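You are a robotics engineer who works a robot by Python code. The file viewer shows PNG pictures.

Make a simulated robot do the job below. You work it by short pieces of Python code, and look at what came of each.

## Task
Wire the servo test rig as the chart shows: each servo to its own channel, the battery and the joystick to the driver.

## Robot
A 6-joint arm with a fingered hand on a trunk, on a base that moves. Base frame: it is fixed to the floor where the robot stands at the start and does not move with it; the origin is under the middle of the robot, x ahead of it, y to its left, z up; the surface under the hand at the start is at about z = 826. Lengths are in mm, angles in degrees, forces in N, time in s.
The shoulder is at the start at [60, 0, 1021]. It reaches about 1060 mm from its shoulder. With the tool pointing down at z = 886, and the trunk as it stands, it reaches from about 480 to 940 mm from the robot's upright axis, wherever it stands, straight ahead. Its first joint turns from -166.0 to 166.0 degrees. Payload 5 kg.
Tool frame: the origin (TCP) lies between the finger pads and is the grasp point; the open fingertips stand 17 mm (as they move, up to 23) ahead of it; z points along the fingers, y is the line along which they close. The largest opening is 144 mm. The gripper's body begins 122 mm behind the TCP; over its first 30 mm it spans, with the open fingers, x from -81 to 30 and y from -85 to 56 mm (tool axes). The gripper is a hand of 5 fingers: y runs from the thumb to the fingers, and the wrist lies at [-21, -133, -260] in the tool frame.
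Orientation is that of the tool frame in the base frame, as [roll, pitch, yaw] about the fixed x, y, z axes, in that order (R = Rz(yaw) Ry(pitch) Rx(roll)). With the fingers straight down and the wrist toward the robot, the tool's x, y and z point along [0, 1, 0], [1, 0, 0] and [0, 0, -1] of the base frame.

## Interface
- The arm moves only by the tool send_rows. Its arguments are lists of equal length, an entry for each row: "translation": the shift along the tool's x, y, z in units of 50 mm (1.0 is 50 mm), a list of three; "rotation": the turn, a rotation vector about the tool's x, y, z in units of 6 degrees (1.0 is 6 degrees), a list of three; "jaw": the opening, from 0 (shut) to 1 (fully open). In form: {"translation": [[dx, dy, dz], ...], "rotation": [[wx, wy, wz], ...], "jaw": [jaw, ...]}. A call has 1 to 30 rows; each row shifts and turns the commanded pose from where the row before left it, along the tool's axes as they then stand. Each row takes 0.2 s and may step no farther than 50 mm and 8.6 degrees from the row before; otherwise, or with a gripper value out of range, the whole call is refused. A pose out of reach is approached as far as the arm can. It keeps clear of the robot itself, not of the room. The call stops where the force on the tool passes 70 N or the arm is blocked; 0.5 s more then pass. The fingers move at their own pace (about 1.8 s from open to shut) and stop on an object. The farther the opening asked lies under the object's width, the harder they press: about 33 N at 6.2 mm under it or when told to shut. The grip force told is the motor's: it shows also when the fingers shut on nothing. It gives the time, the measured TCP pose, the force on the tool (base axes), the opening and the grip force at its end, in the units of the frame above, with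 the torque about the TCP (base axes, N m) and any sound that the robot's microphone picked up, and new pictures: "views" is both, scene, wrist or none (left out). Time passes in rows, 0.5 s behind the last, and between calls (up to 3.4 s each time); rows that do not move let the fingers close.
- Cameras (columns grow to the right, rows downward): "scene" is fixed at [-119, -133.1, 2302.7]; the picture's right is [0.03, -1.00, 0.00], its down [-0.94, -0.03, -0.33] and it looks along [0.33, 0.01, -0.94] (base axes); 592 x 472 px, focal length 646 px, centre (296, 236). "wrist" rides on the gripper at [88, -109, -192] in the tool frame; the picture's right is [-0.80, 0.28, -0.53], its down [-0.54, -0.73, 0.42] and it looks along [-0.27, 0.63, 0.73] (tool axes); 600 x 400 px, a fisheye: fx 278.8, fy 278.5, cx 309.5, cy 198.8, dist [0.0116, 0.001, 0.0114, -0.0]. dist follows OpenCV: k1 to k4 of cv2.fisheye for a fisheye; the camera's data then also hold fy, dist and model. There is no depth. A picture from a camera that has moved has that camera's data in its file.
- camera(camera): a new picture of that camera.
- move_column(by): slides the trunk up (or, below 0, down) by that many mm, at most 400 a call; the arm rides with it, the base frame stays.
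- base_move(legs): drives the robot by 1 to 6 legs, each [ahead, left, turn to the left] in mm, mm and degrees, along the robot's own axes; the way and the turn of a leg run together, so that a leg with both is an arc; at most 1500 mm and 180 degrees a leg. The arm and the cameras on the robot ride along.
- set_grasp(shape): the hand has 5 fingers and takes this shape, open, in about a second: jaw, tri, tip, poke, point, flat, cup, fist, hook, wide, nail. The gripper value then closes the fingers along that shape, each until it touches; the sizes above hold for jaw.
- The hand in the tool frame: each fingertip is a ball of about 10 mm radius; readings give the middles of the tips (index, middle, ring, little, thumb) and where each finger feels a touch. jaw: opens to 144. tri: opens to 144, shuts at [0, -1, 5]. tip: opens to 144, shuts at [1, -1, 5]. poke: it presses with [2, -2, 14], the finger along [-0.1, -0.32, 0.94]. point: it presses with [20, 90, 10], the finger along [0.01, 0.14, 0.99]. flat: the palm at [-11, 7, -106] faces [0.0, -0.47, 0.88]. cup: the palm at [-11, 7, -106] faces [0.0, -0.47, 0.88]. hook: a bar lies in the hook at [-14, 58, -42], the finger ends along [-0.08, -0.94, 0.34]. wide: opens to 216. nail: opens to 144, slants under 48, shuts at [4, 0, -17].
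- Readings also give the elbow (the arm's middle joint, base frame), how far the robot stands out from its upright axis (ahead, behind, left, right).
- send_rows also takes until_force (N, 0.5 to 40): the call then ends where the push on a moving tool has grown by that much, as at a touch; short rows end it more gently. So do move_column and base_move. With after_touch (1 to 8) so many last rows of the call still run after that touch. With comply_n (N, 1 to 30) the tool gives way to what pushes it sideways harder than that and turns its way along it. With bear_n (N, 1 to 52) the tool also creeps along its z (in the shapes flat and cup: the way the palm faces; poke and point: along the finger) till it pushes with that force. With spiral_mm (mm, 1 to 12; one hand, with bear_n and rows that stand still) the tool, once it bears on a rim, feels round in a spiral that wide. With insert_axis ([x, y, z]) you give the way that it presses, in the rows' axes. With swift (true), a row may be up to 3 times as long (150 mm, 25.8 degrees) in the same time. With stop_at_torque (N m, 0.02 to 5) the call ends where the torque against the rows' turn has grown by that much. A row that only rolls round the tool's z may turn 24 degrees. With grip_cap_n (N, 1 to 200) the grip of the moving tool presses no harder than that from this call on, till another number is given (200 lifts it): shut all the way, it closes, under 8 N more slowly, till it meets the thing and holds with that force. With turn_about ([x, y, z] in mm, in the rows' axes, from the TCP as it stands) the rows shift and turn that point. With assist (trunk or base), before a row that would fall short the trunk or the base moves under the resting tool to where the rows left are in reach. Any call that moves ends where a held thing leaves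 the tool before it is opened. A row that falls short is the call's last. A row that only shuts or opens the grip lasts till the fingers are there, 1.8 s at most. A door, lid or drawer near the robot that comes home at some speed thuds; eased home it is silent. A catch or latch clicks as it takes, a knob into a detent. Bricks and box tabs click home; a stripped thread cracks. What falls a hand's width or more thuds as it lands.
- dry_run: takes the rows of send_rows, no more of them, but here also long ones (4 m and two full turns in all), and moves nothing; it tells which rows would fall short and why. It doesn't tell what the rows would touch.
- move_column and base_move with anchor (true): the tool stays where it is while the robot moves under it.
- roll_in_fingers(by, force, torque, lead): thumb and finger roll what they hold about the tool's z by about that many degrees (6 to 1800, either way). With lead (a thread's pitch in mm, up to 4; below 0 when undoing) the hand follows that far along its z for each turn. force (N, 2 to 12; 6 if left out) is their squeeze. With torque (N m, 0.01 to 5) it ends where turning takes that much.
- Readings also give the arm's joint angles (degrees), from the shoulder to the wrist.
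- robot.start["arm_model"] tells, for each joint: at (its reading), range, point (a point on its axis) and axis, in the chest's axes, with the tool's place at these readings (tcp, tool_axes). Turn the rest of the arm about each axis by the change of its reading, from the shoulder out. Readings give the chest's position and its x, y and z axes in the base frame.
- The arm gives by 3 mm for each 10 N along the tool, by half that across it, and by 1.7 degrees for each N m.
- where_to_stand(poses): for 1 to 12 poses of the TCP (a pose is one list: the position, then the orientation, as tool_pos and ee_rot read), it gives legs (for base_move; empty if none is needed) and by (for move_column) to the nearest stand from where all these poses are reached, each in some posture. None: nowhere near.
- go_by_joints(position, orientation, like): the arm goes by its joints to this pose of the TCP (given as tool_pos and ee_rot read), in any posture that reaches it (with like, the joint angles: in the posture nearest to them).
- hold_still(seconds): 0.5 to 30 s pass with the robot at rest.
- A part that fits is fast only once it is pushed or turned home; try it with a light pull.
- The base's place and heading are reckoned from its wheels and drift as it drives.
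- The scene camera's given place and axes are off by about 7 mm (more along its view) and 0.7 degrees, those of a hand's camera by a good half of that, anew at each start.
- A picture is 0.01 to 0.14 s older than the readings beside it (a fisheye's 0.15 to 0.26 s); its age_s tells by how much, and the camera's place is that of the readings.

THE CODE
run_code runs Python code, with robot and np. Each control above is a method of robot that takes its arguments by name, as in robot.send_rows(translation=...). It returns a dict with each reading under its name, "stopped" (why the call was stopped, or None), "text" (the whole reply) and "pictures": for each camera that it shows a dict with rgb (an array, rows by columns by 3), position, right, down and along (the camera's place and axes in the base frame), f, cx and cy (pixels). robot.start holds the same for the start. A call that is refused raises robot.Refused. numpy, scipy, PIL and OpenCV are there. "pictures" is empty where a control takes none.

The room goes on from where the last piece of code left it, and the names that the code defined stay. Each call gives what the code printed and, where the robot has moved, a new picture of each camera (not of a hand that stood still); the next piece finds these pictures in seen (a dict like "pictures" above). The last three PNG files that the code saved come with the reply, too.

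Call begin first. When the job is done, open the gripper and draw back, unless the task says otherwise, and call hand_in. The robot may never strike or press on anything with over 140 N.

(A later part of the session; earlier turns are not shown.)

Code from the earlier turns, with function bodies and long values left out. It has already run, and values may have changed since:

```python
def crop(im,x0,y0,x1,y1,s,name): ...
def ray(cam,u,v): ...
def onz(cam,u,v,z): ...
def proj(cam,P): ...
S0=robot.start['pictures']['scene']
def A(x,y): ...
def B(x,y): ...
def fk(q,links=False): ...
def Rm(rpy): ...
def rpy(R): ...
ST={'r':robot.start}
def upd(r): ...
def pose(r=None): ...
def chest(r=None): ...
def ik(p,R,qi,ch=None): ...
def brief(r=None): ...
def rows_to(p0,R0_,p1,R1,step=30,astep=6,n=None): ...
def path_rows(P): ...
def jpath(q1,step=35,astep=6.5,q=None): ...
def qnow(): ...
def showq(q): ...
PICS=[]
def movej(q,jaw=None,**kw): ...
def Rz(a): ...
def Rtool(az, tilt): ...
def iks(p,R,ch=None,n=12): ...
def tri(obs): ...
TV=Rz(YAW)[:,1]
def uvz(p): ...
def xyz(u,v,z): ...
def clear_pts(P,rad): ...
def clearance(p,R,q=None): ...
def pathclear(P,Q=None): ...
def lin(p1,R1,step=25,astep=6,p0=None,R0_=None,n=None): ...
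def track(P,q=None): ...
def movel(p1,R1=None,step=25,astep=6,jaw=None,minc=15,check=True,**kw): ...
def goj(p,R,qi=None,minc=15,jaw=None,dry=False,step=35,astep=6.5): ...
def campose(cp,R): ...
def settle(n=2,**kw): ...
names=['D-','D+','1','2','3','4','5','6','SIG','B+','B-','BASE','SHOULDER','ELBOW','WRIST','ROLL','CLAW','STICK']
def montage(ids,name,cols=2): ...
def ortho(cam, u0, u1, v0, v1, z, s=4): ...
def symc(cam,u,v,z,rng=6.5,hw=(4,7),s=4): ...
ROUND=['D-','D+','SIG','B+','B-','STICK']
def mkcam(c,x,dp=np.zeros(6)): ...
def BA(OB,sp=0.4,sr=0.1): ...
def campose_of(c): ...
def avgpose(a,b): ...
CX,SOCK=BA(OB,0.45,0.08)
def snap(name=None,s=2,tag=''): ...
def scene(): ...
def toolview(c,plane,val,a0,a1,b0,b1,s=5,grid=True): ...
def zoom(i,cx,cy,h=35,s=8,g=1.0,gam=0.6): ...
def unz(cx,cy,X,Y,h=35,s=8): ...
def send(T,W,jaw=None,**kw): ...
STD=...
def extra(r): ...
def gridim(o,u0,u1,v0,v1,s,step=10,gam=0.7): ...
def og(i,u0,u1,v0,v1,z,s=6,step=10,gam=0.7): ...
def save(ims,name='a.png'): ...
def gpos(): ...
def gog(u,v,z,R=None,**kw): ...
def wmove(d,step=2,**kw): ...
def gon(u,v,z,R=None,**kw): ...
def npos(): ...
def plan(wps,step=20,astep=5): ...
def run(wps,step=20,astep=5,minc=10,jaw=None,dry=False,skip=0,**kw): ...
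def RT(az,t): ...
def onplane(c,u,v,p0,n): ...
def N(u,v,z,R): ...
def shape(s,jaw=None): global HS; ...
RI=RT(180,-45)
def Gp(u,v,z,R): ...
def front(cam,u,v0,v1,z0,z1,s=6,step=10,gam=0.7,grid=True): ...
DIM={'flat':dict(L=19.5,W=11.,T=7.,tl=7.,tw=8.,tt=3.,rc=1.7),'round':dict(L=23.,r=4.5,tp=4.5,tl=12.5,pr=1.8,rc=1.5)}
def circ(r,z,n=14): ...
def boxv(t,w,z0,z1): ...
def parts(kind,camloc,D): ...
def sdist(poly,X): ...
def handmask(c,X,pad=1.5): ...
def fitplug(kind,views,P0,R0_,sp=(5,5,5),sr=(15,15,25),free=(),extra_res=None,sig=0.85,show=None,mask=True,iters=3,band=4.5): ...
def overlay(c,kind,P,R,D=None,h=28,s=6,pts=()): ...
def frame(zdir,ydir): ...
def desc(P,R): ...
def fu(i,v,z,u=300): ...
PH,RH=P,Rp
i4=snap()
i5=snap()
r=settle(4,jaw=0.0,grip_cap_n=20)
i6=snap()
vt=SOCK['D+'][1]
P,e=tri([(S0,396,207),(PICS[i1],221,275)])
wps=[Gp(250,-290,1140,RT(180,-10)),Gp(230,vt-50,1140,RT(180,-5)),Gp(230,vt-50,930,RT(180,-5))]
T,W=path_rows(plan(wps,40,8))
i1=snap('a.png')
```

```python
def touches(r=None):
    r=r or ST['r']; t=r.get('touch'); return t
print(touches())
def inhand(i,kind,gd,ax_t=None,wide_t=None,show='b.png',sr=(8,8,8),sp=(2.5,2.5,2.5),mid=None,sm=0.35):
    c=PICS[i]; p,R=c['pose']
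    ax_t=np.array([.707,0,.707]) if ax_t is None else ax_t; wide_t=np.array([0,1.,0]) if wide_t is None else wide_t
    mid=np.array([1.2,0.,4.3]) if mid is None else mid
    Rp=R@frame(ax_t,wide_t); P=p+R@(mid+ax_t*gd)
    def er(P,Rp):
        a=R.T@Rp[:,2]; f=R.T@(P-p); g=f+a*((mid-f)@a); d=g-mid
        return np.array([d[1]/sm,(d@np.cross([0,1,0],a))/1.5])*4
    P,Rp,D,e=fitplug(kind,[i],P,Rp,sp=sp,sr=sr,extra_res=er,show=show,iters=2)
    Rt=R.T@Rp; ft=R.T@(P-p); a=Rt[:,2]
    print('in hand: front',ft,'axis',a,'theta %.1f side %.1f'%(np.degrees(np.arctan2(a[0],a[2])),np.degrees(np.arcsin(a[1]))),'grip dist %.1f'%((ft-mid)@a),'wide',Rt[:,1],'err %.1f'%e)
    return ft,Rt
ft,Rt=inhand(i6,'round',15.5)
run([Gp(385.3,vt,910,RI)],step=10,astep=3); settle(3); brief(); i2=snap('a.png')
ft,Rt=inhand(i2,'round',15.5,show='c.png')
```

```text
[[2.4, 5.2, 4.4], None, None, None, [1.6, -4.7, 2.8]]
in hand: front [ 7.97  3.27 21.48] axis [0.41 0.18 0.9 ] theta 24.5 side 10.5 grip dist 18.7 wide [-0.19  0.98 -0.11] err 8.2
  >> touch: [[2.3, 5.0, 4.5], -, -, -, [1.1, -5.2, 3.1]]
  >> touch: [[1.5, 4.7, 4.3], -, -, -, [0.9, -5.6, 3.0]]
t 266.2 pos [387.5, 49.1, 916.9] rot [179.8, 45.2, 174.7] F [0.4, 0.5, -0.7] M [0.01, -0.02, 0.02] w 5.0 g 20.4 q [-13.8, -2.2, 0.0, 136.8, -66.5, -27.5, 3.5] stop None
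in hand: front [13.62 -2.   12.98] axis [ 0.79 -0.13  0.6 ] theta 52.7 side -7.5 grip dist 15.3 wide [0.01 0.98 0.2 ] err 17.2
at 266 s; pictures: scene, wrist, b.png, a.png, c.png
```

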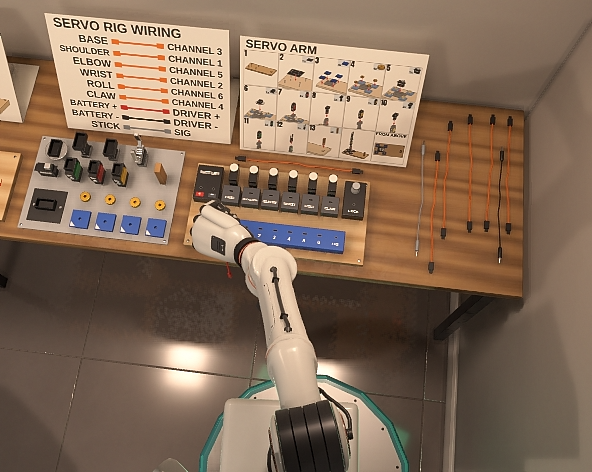

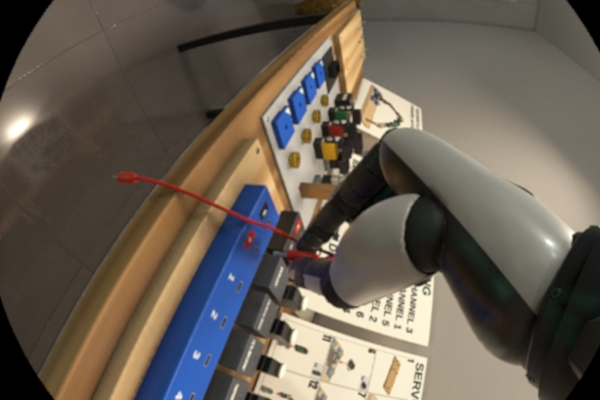

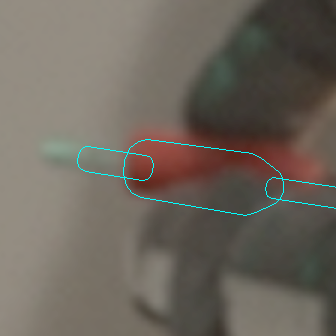

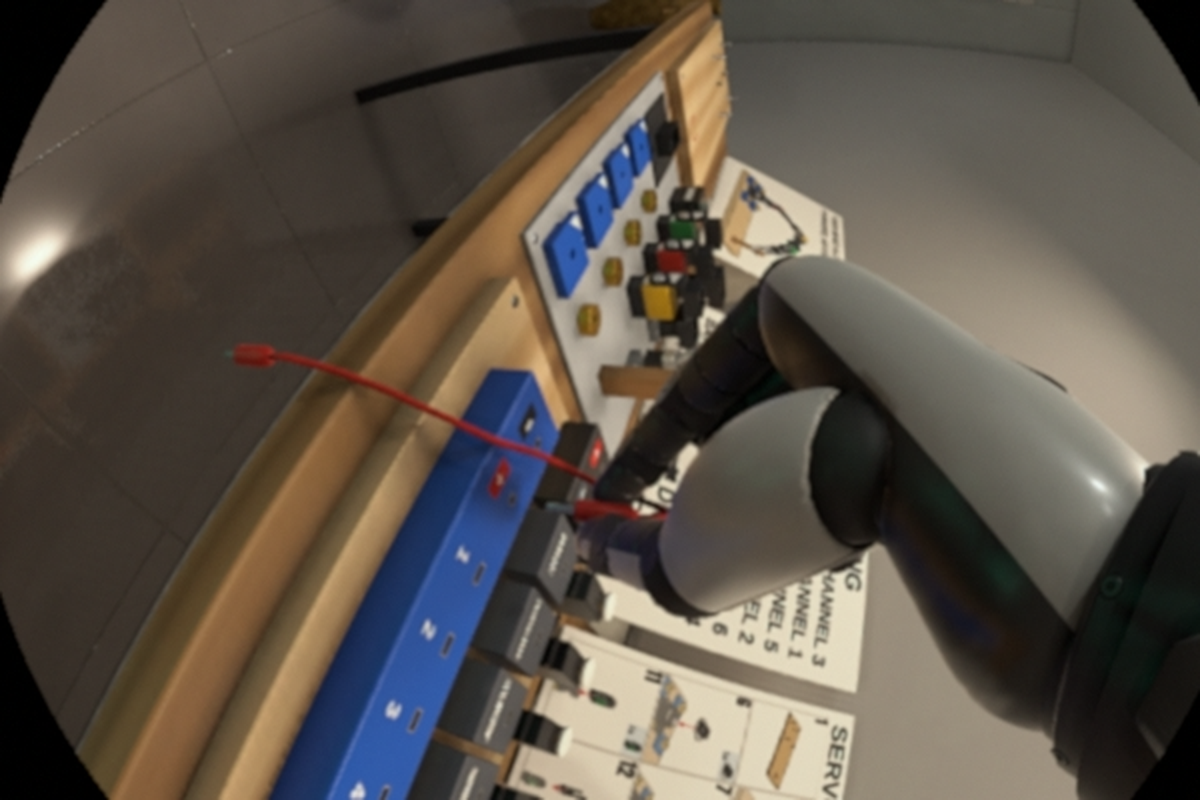

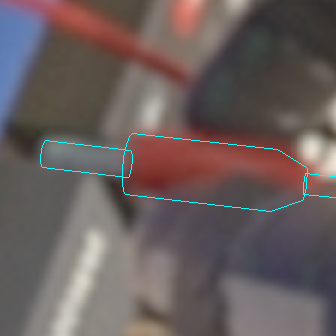

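```python
p,R=PICS[i4]['pose']; Pp,Rpp,_,_=fitplug('round',[i4],PH,RH,sp=(.7,.7,2),sr=(2,2,2),iters=2)
ft=R.T@(Pp-p); Rt=R.T@Rpp; print(ft,Rt[:,2])
ft2=ft.copy(); ft2[1]=-0.3
def ov(i,kind,ft,Rt,pts=(),h=24,s=8):
    c=PICS[i]; p,R=c['pose']; return overlay(c,kind,p+R@ft,R@Rt,h=h,s=s,pts=pts)
save([ov(i4,'round',ft,Rt),ov(i6,'round',ft2,Rt),ov(i2,'round',ft2,Rt)])
```

```text
[12.45  0.71 14.71] [0.73 0.01 0.69]
at 266 s; pictures: a.png
```

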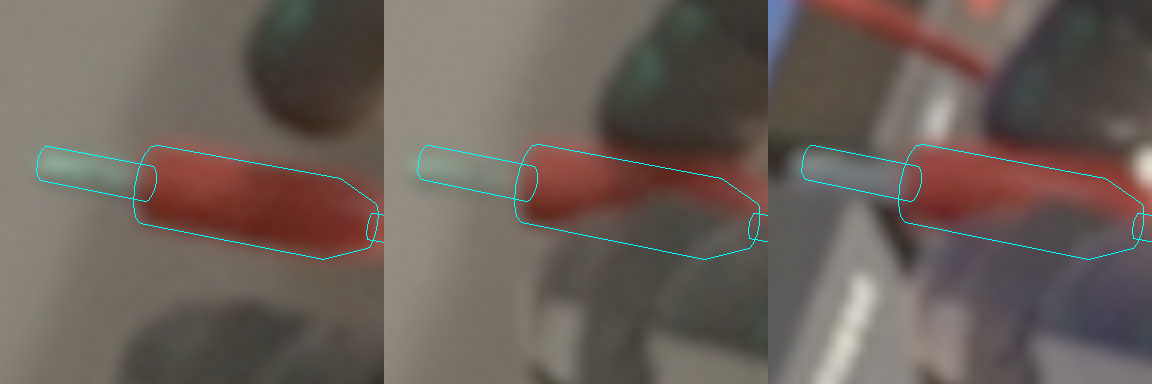

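```python
HOLD=dict(kind='round',ft=ft2,Rt=Rt)
def tipT(): return HOLD['ft']+HOLD['Rt'][:,2]*DIM[HOLD['kind']]['tl']
def tippos(): p,R=pose(); return uvz(p+R@tipT())
def Tp(u,v,z,R): return (xyz(u,v,z)-R@tipT(),R)
def register(i,ns,rng=4):
    c=PICS[i]; out=[]
    for n in ns:
        s_=SOCK[n]; px=proj(c,xyz(*s_))
        if not(10<px[0]<590 and 8<px[1]<392) or handmask(c,px[None],5)[0]: continue
        a=symc(c,*s_,rng=rng,hw=(4.5,4.5) if n in ROUND else (4,7))
        if a: out.append((n,round(a[0]-s_[0],1),round(a[1]-s_[1],1),round(float(a[2]),2)))
    return [(a,float(b),float(c_),d) for a,b,c_,d in out]
def check(n,name='a.png',ns=None):
    i=snap(); c=PICS[i]; p,R=c['pose']; t=p+R@tipT(); s_=xyz(*SOCK[n]); foot=t.copy(); foot[2]=s_[2]
    print('tip-socket',uvz(t-s_),register(i,ns or [m for m in names if abs(SOCK[m][0]-SOCK[n][0])<20 and abs(SOCK[m][1]-SOCK[n][1])<110]))
    save([ov(i,HOLD['kind'],HOLD['ft'],HOLD['Rt'],pts=[s_],h=32,s=8),zoom(i,*np.round(proj(c,t)).astype(int),32,8)],name); return i
s_=SOCK['D+']
run([Tp(s_[0],s_[1],s_[2]+5,RI)],step=5,minc=0); settle(3); i3=check('D+')
```

```text
>> touch: [[1.6, 4.6, 4.0], -, -, -, [1.3, -4.9, 3.1]]
  >> touch: [[2.3, 5.0, 4.2], -, -, -, [0.4, -5.1, 3.0]]
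tip-socket [ 1.74 -0.8   3.39] [('D-', -0.2, -3.3, 0.82), ('D+', -1.5, 1.5, 0.76), ('1', -0.8, 0.4, 0.91), ('2', -0.6, 0.3, 0.92), ('3', -0.7, 0.6, 0.89)]
at 268 s; pictures: scene, wrist, a.png
```

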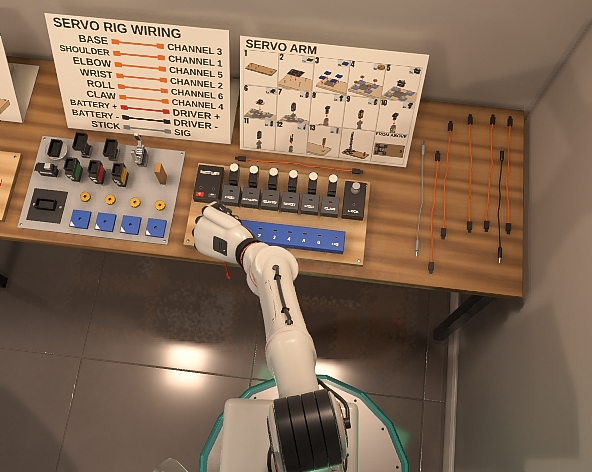

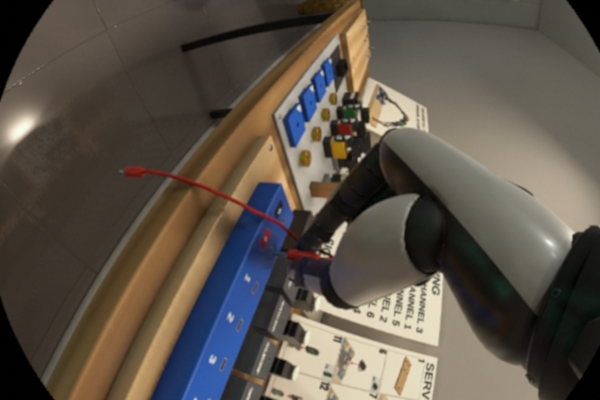

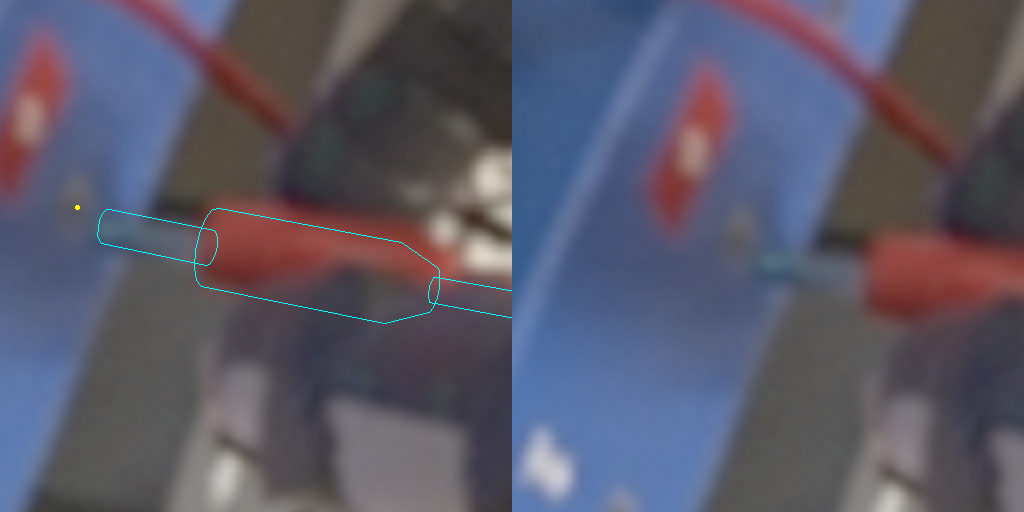

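```python
wmove([-2.6,1.6,0],step=1.5); settle(3); i4=check('D+')
r=wmove([0,0,-10],step=1,until_force=3); brief(); print(tippos()-SOCK['D+']); r=settle(3); print(r['mean force']); i5=check('D+','b.png')
```

```text
>> touch: [[2.3, 4.6, 4.4], -, -, -, [1.2, -4.9, 3.1]]
  >> touch: [[1.4, 5.1, 3.8], -, -, -, [1.6, -4.8, 2.7]]
tip-socket [-1.74 -0.29  4.56] [('D-', 3.0, -2.1, 0.92), ('D+', -0.8, -0.4, 0.79), ('1', -0.5, -0.3, 0.84), ('2', -0.3, -0.5, 0.92), ('3', -0.5, -0.4, 0.93)]
  >> touch: [[2.1, 5.0, 4.3], -, -, -, [0.4, -4.9, 3.2]] | stopped in row 8: the force on the tool changed by as much as was asked; the commanded pose now lies on the row's line, as far along as the tool got
t 272.0 pos [387.8, 46.1, 895.4] rot [179.9, 44.6, 174.8] F [-0.3, 0.1, -0.7] M [0.0, 0.02, 0.0] w 5.0 g 20.3 q [-13.6, 0.6, 0.0, 137.2, -61.0, -28.7, -2.0] stop stopped in row 8: the force on the tool changed by as much as was asked; the commanded pose now lies on the row's line, as far along as the tool got
[-2.43 -1.33 -0.76]
  >> touch: [[2.2, 5.5, 3.9], -, -, -, [0.6, -4.4, 2.7]]
[0.07, -0.05, 1.97]
tip-socket [-1.67 -0.17 -1.13] [('D-', 0.7, -3.4, 0.37), ('1', -0.7, -0.4, 0.89), ('2', -0.7, -0.4, 0.95), ('3', -1.0, -0.2, 0.73)]
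at 273 s; pictures: scene, wrist, a.png, b.png
```

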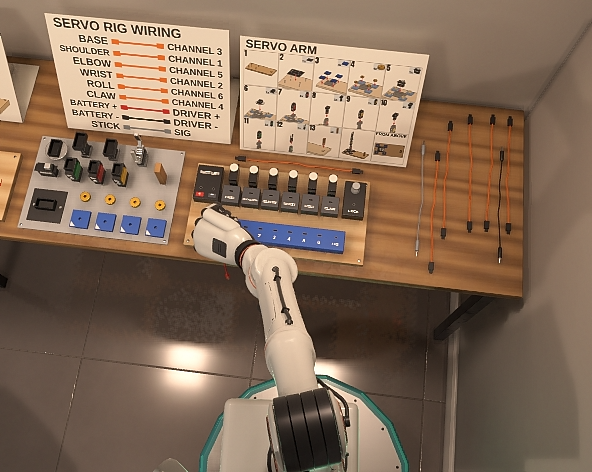

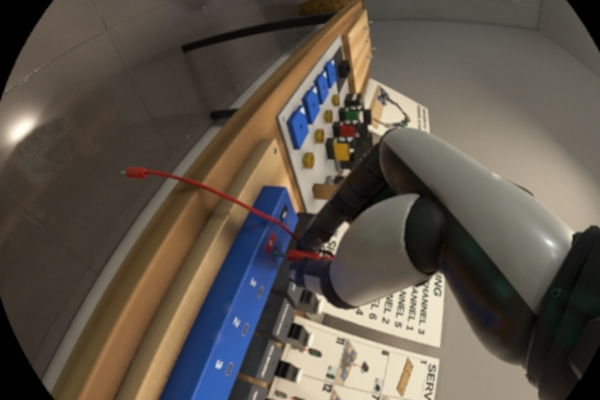

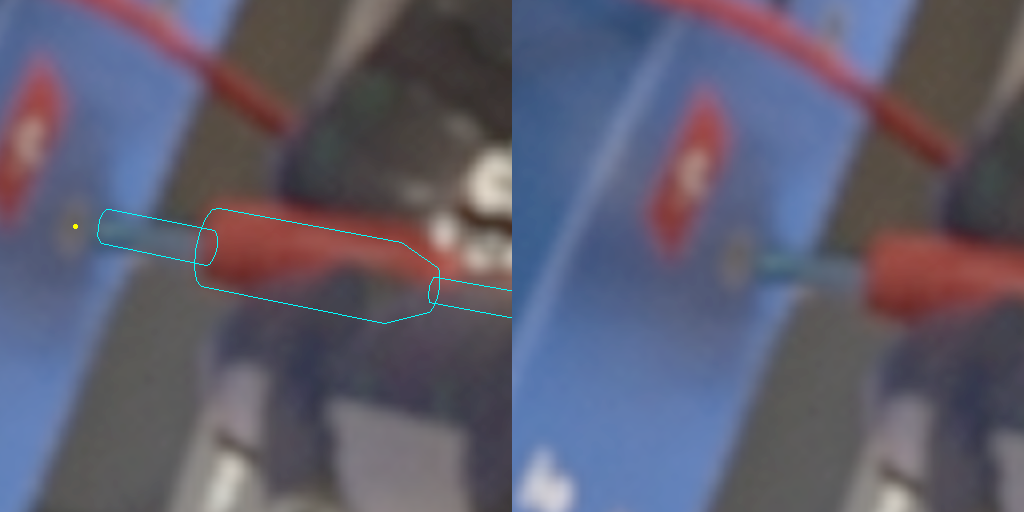

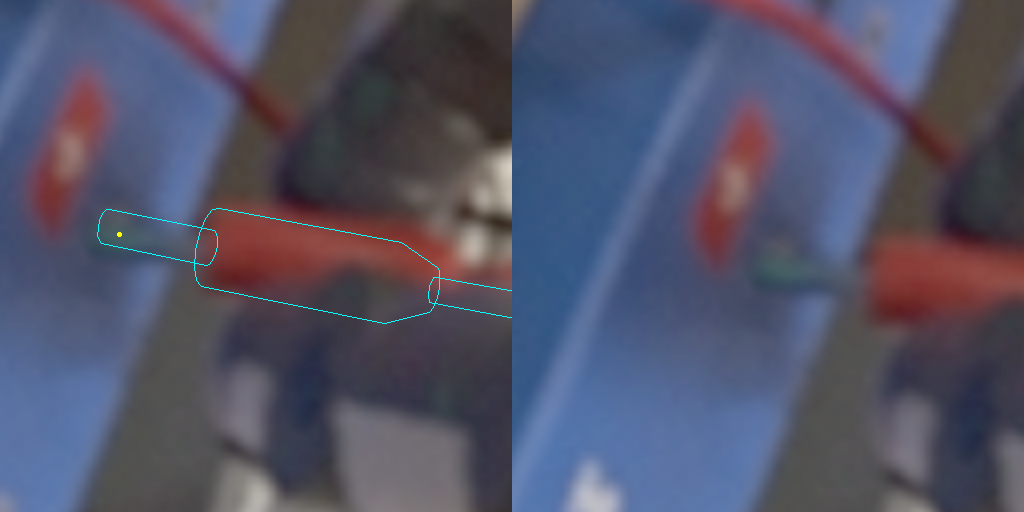

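```python
def spiral(bear=12,sp=4,n=4):
    p,R=pose(); ax=(R.T@np.array([0,0,-1.])).tolist()
    return send([[0,0,0]]*n,[[0,0,0]]*n,0.0,bear_n=bear,spiral_mm=sp,insert_axis=ax)
r=spiral(); brief(); print(tippos()-SOCK['D+']); i5=check('D+')
```

```text
>> touch: [[-1.8, 4.5, 1.8], -, -, -, [-4.0, -3.5, 1.2]] | the tool went since the first touch: [0.1, 5.0, -12.8] | stopped in row 4: it sank and bears again, or is held from two sides; the commanded pose is now the measured one
t 287.1 pos [389.1, 52.3, 881.8] rot [-174.6, 45.4, 177.9] F [0.5, 1.0, 2.1] M [-0.03, 0.0, 0.02] w 4.0 g 19.6 q [-17.3, 2.1, 0.0, 137.0, -53.5, -23.0, -12.3] stop stopped in row 4: it sank and bears again, or is held from two sides; the commanded pose is now the measured one
[ -1.21   2.78 -14.26]
tip-socket [ -0.36   3.22 -14.23] [('1', 0.2, -0.1, 0.84), ('2', 0.4, -0.0, 0.9), ('3', 0.2, 0.0, 0.9)]
at 287 s; pictures: scene, wrist, a.png
```

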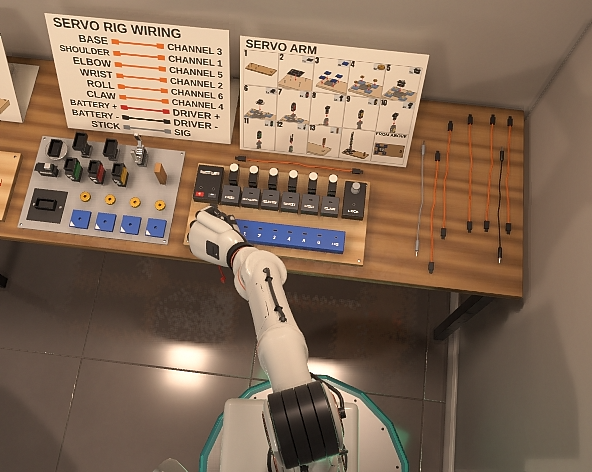

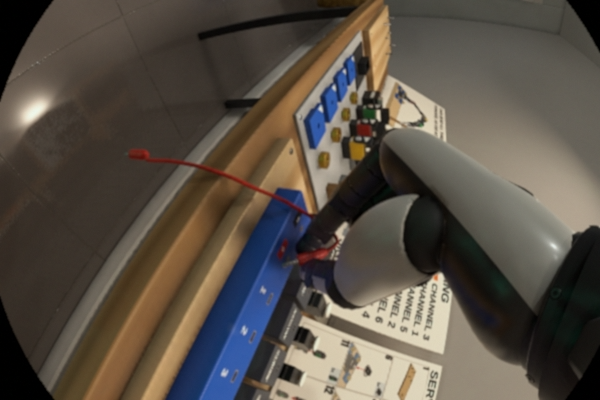

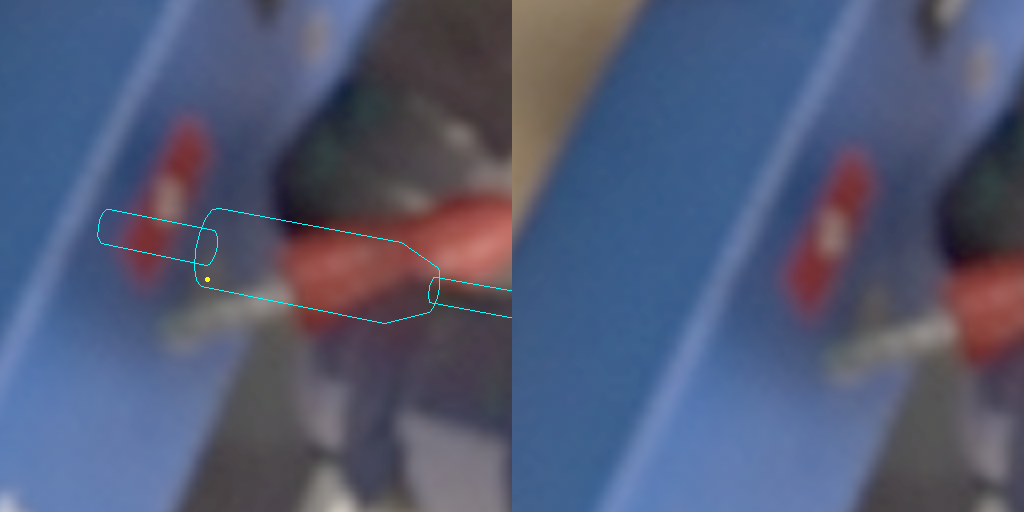

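```python
print(ST['r']['fingertips'])
_extra=extra
def extra(r): return ' | '.join(l for l in r['text'].split('\n') if not l.startswith(STD+('touch',))).replace('; the commanded pose now lies on the row\'s line, as far along as the tool got','').replace('the force on the tool changed by as much as was asked','force')
wmove([0,0,25],step=5); settle(2); i1=snap(); print(touches())
wps=[Gp(330,60,980,RT(180,-30)),Gp(290,20,1130,RT(180,-15)),Gp(290,-280,1130,RT(180,-15)),Gp(480,-310,1100,RT(180,-30))]
run(wps,dry=True)
run(wps,step=18,astep=3); settle(5); brief(); print(touches()); snap('a.png')
```

```text
[[2.0, 9.8, 5.6], [-12.9, -3.1, -84.0], [-35.2, -5.8, -93.6], [-52.6, -7.5, -100.2], [-10.3, -9.1, 2.0]]
[[0.6, 4.3, 3.5], None, None, None, [-1.2, -4.4, 2.2]]
40 E 0.0 dq 22.0 {'table': (71, 0, 0), 'rwall': (132, 18, 39), 'bwall': (314, 14, 39), 'chart': (235, 1, 0), 'rig': (66, 1, 0), 'kit': (73, 10, 0)}
[[ -17.   -1.  136.  -64.  -21.   -2.]
 [  -9.  -14.  128. -119.  -47.   76.]
 [  -5.  -16.  114. -121.  -74.  103.]
 [  10.  -15.  108. -113.  -94.  104.]
 [  28.  -11.  104. -105. -109.   96.]
 [  40.   -1.   95. -101. -118.   91.]
 [  37.   11.   85. -103. -105.   79.]] [  36.   17.   79. -103. -100.   75.]
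t 301.7 pos [447.8, -351.4, 1105.9] rot [179.9, 29.9, 174.8] F [0.3, -1.0, -0.6] M [0.0, -0.03, 0.01] w 0.3 g 19.9 q [35.3, 17.1, 0.0, 79.0, -102.5, -100.2, 75.2] stop None
[[0.3, 6.1, -16.8], None, None, None, None]
at 302 s; pictures: scene, wrist, a.png
```

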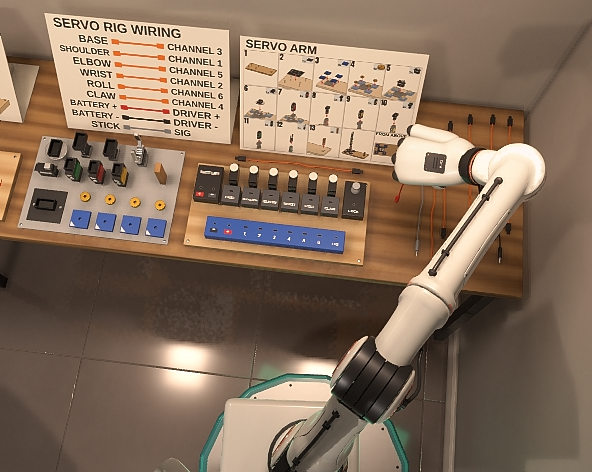

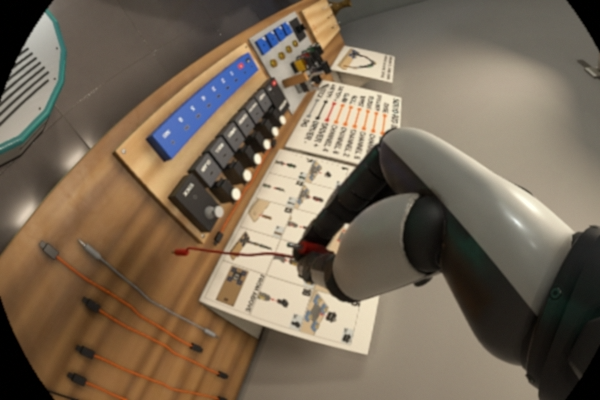

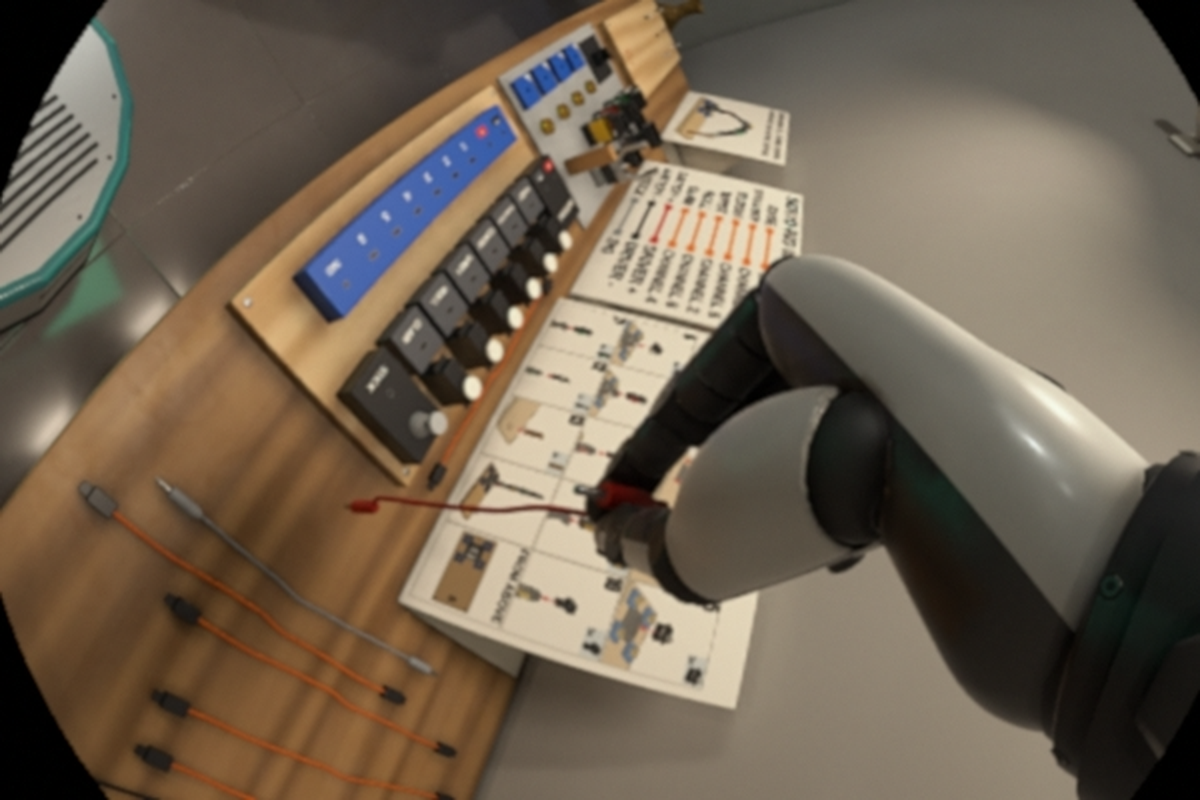

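```python
R30=RT(180,-30)
wps=[Gp(475,-315,1020,R30),Gp(420,-318,950,R30),Gp(350,-320,885,R30),Gp(315,-320,855,R30)]
run(wps,step=8,astep=3); settle(3); brief(); print(touches()); snap('a.png')
```

```text
t 312.7 pos [283.2, -345.9, 854.9] rot [179.9, 29.8, 174.7] F [0.5, 0.3, 0.2] M [0.01, 0.0, -0.01] w 0.3 g 20.1 q [47.6, 12.0, 0.0, 123.5, -106.5, -77.4, 27.8] stop None
[[0.1, 6.0, -16.8], None, None, None, None]
at 313 s; pictures: scene, wrist, a.png
```

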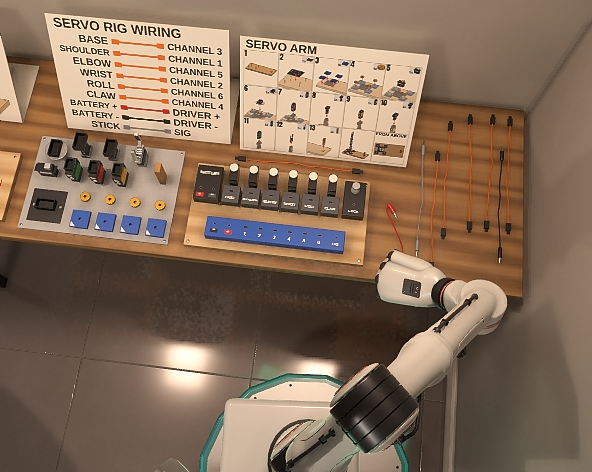

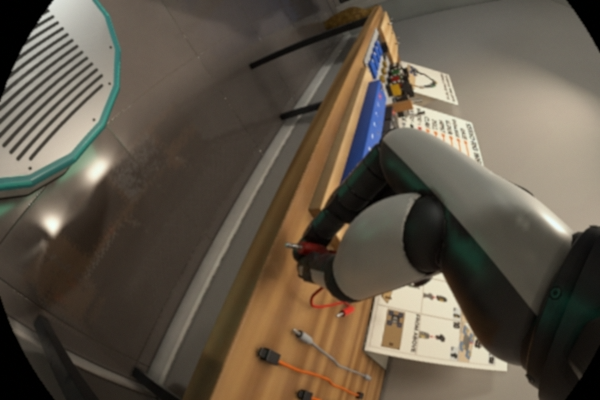

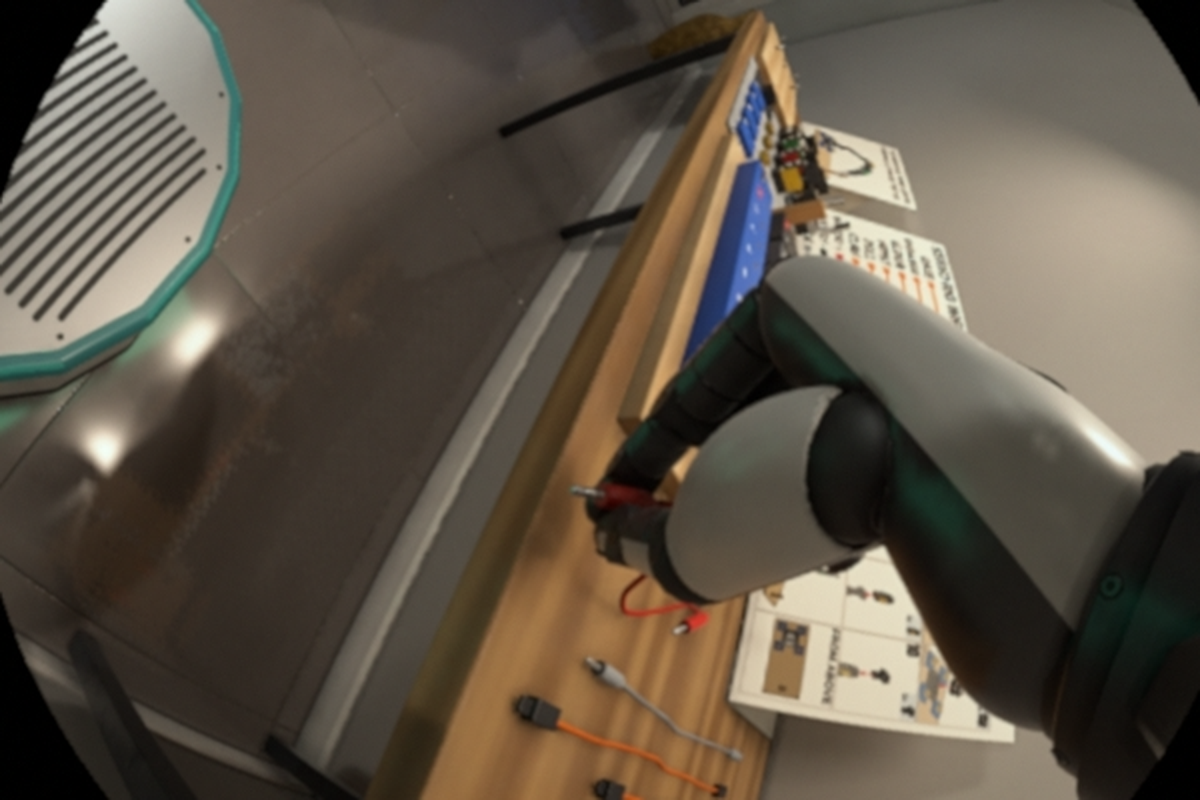

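```python
wps=[Gp(275,-320,835,RT(180,-38)),Gp(262,-320,790,RI),Gp(268,-320,765,RI)]
run(wps,step=6,astep=3,minc=5); settle(3); brief(); print(touches()); i1=snap(); s1=scene()
crop(s1['rgb'],350,170,450,320,6,'b.png'); save([zoom(i1,312,260,60,5)])
```

```text
t 318.1 pos [234.4, -343.0, 771.4] rot [179.9, 45.2, 174.6] F [0.7, 0.4, 0.2] M [0.0, 0.02, -0.03] w 0.3 g 19.9 q [59.5, 21.4, 0.0, 136.6, -93.1, -73.4, -14.2] stop None
[[-0.6, 6.4, -17.3], None, None, None, None]
at 319 s; pictures: scene, wrist, b.png, a.png
```

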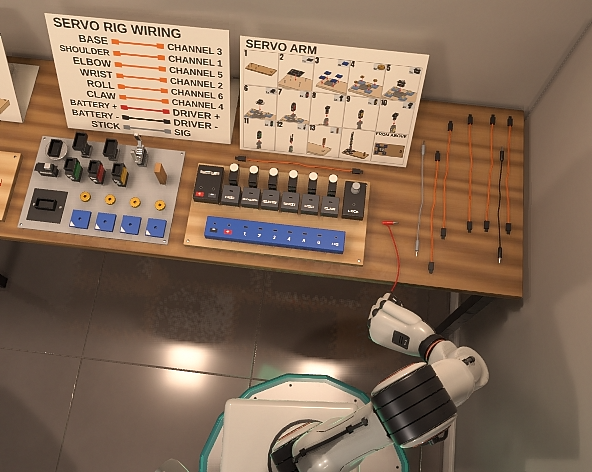

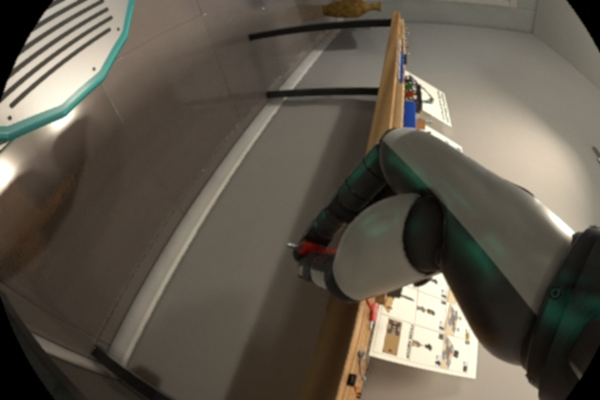

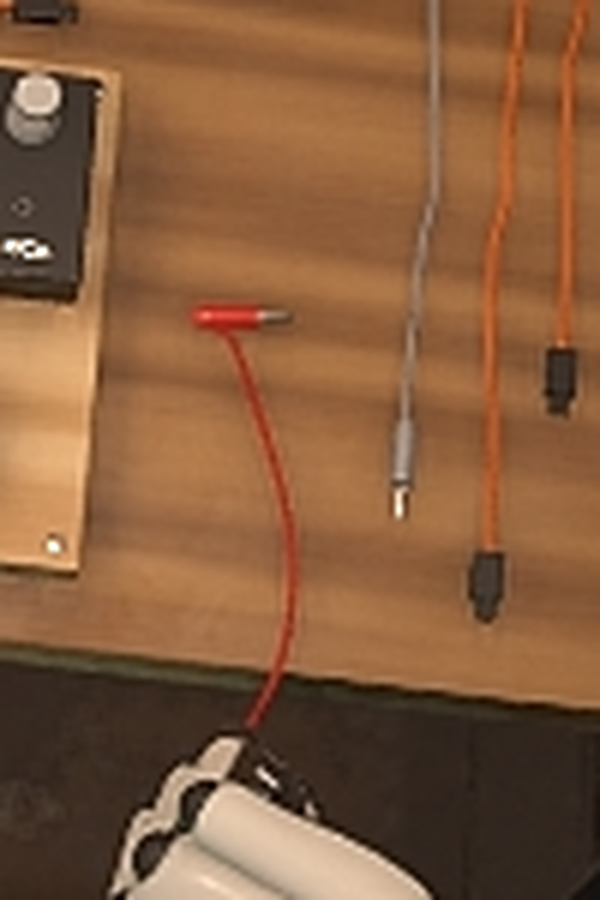

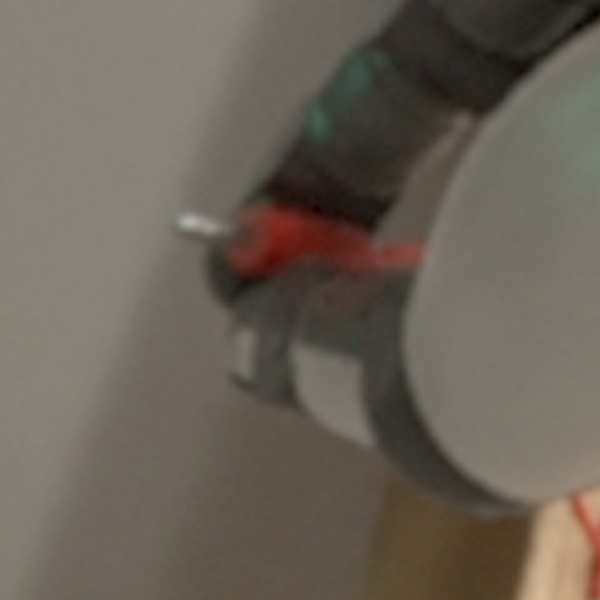

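```python
wps=[Gp(268,-320,810,RI),Gp(300,-320,850,RT(180,-38)),Gp(365,-315,848,RT(180,-38)),Gp(305,-320,848,RT(180,-38)),Gp(284,-320,815,RI),Gp(282,-320,785,RI)]
run(wps,step=6,astep=3,minc=3); settle(3); brief(); print(touches()); i1=snap(); s1=scene()
crop(s1['rgb'],350,170,450,320,6,'b.png')
```

```text
t 331.0 pos [245.8, -343.2, 788.3] rot [179.7, 45.1, 174.4] F [-0.5, -0.6, -0.3] M [-0.01, -0.05, 0.01] w 0.3 g 19.8 q [57.8, 19.3, 0.0, 135.7, -92.8, -74.3, -10.3] stop None
[[0.0, 6.1, -17.0], None, None, None, None]
at 331 s; pictures: scene, wrist, b.png
```

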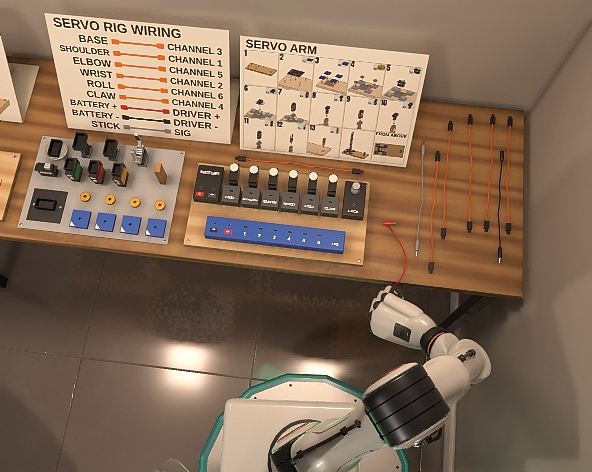

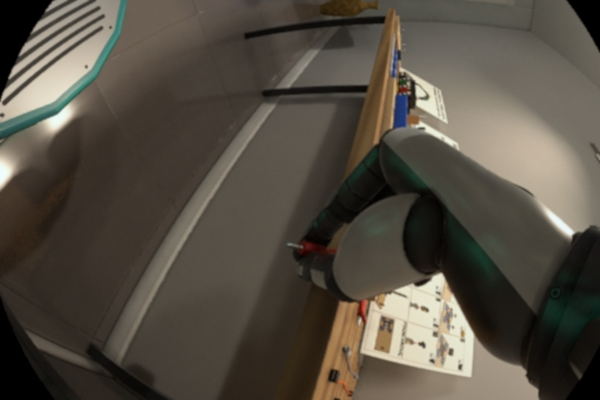

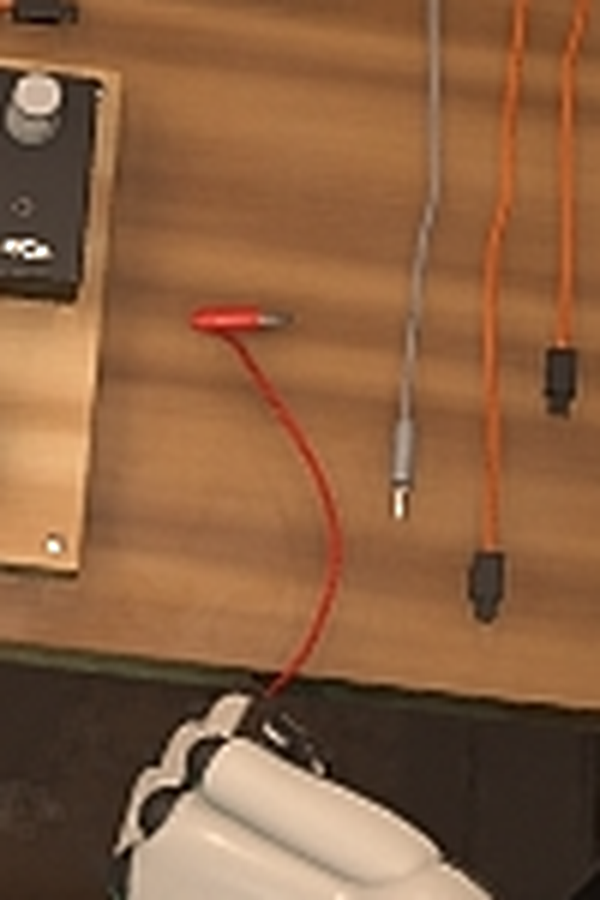

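```python
settle(4,jaw=0.17); upd(robot.hold_still(seconds=2)); i1=snap(); print(touches())
run([Gp(255,-320,790,RI)],step=5,minc=3); upd(robot.hold_still(seconds=2)); i2=snap(); s1=scene()
crop(s1['rgb'],350,170,450,320,6,'b.png'); save([zoom(i,295,260,60,5) for i in (i1,i2)])
```

```text
None
at 339 s; pictures: scene, wrist, b.png, a.png
```

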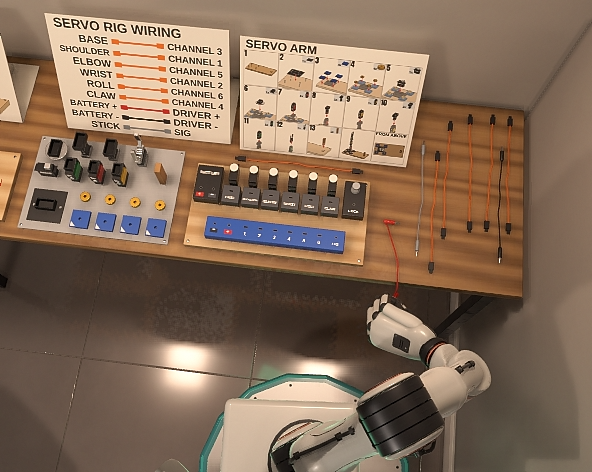

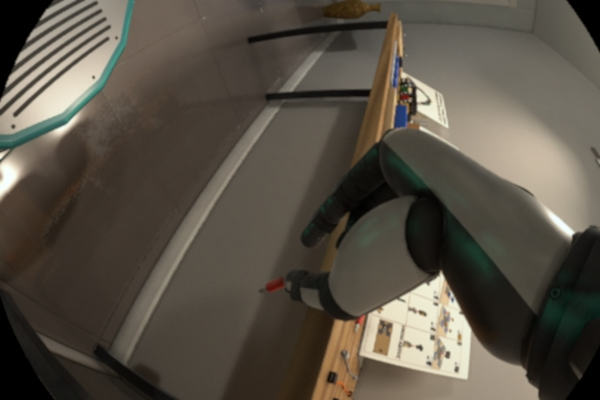

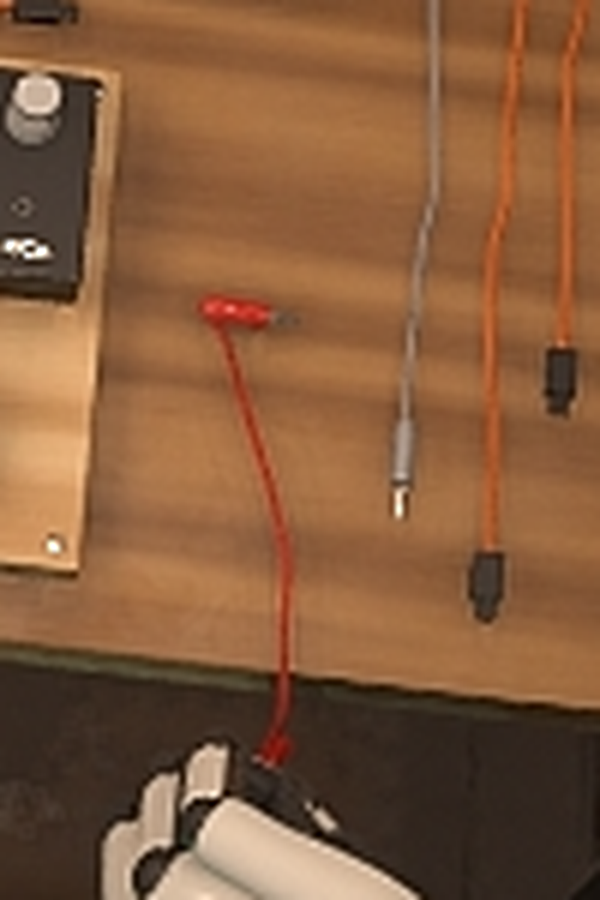

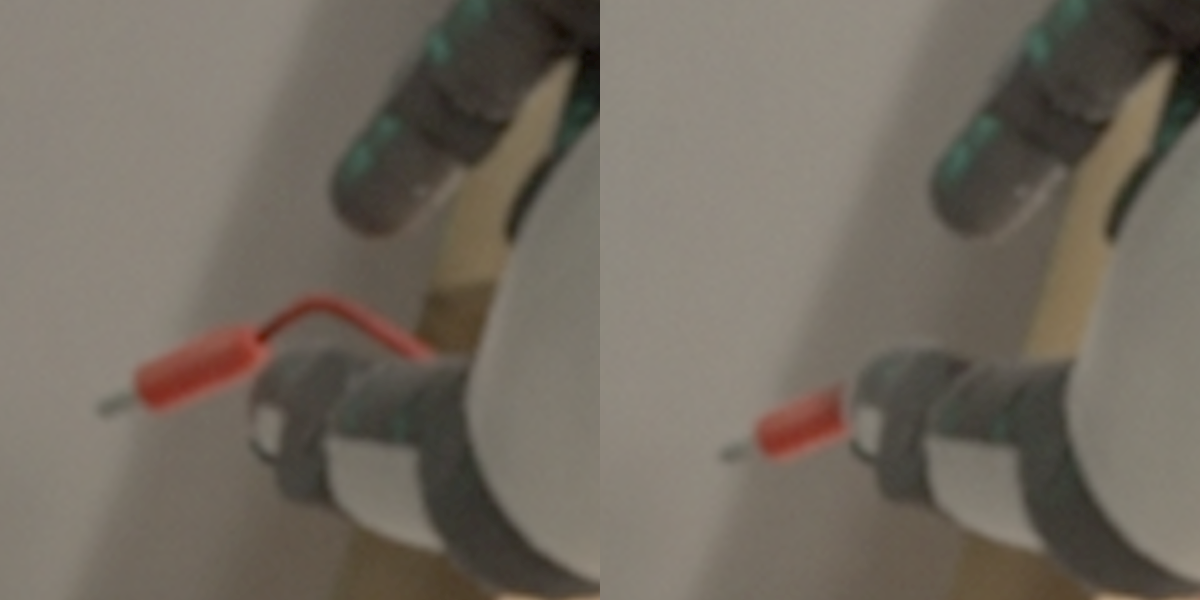

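```python
def views3(v,z,show='a.png',u=285):
    ids=[]
    for w in [Gp(255,v-55,z+45,RI),Gp(255,v+5,z+60,RI),Gp(262,v+55,z+55,RT(180,-28))]:
        run([w],minc=8); settle(3); ids.append(snap())
    save([front(i,u,v-35,v+35,z-45,z+45) for i in ids],show); return ids
V3=views3(-330,750)
```

```text
at 344 s; pictures: scene, wrist, a.png
```

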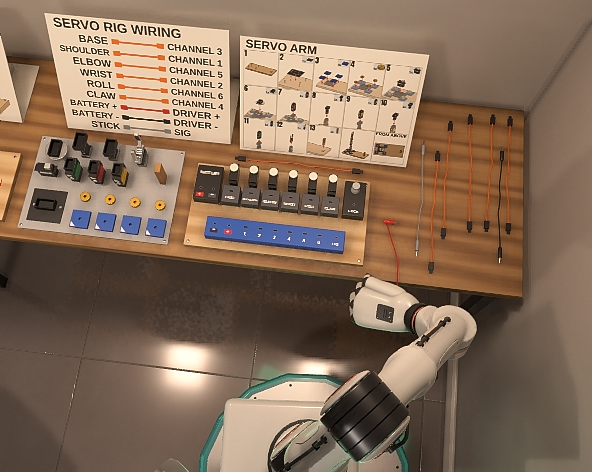

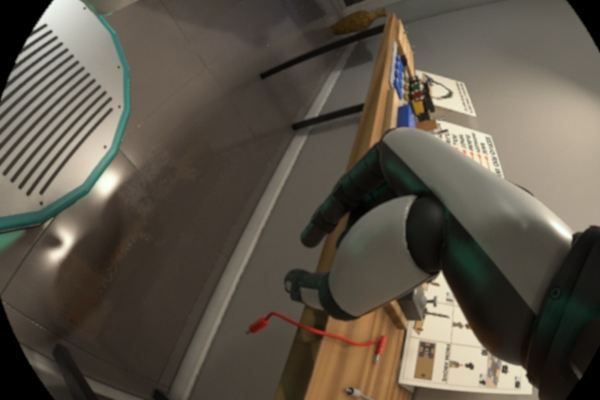

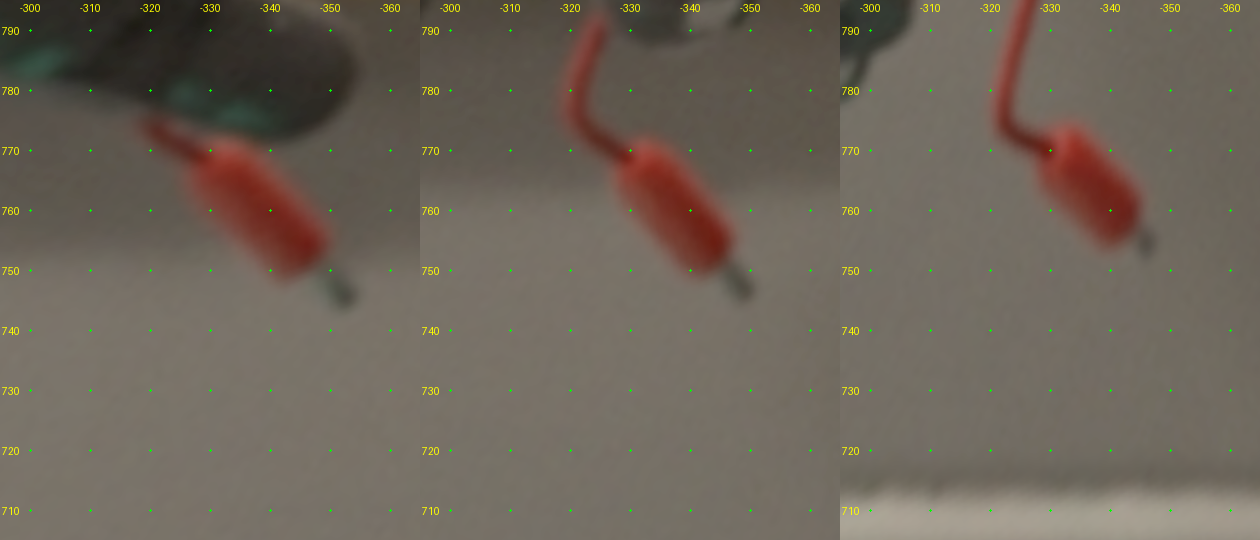

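```python
def hangfit(kind,ids,rear,tip,u=285,wide=None,show='b.png',sr=(12,12,25)):
    A_,e1=tri([fu(i,*p,u) for i,p in zip(ids,rear) if p]); B_,e2=tri([fu(i,*p,u) for i,p in zip(ids,tip) if p]); print('rear',uvz(A_),e1,'tip',uvz(B_),e2,'len',np.linalg.norm(B_-A_))
    ax=(B_-A_)/np.linalg.norm(B_-A_); D=DIM[kind]; P0=B_-ax*D['tl']
    P,Rp,D,e=fitplug(kind,ids,P0,frame(ax,TV if wide is None else wide),show=show,sr=sr); print(desc(P,Rp),'err %.1f'%e); return P,Rp
PH,RH=hangfit('round',V3,[(-329,769),(-330,768.5),(-330.5,770)],[(-353.5,744.5),(-349.5,745.5),(-346.5,753.5)])
```

```text
rear [ 284.55 -330.12  769.36] [0.6, 0.6, 0.9] tip [ 304.45 -342.07  734.04] [0.4, 0.3, 0.6] len 42.27040815210623
front [ 299.22 -337.55  745.7 ] axis [ 0.45 -0.33 -0.83] wide [ 0.19  0.94 -0.28] err 7.1
at 344 s; pictures: b.png
```

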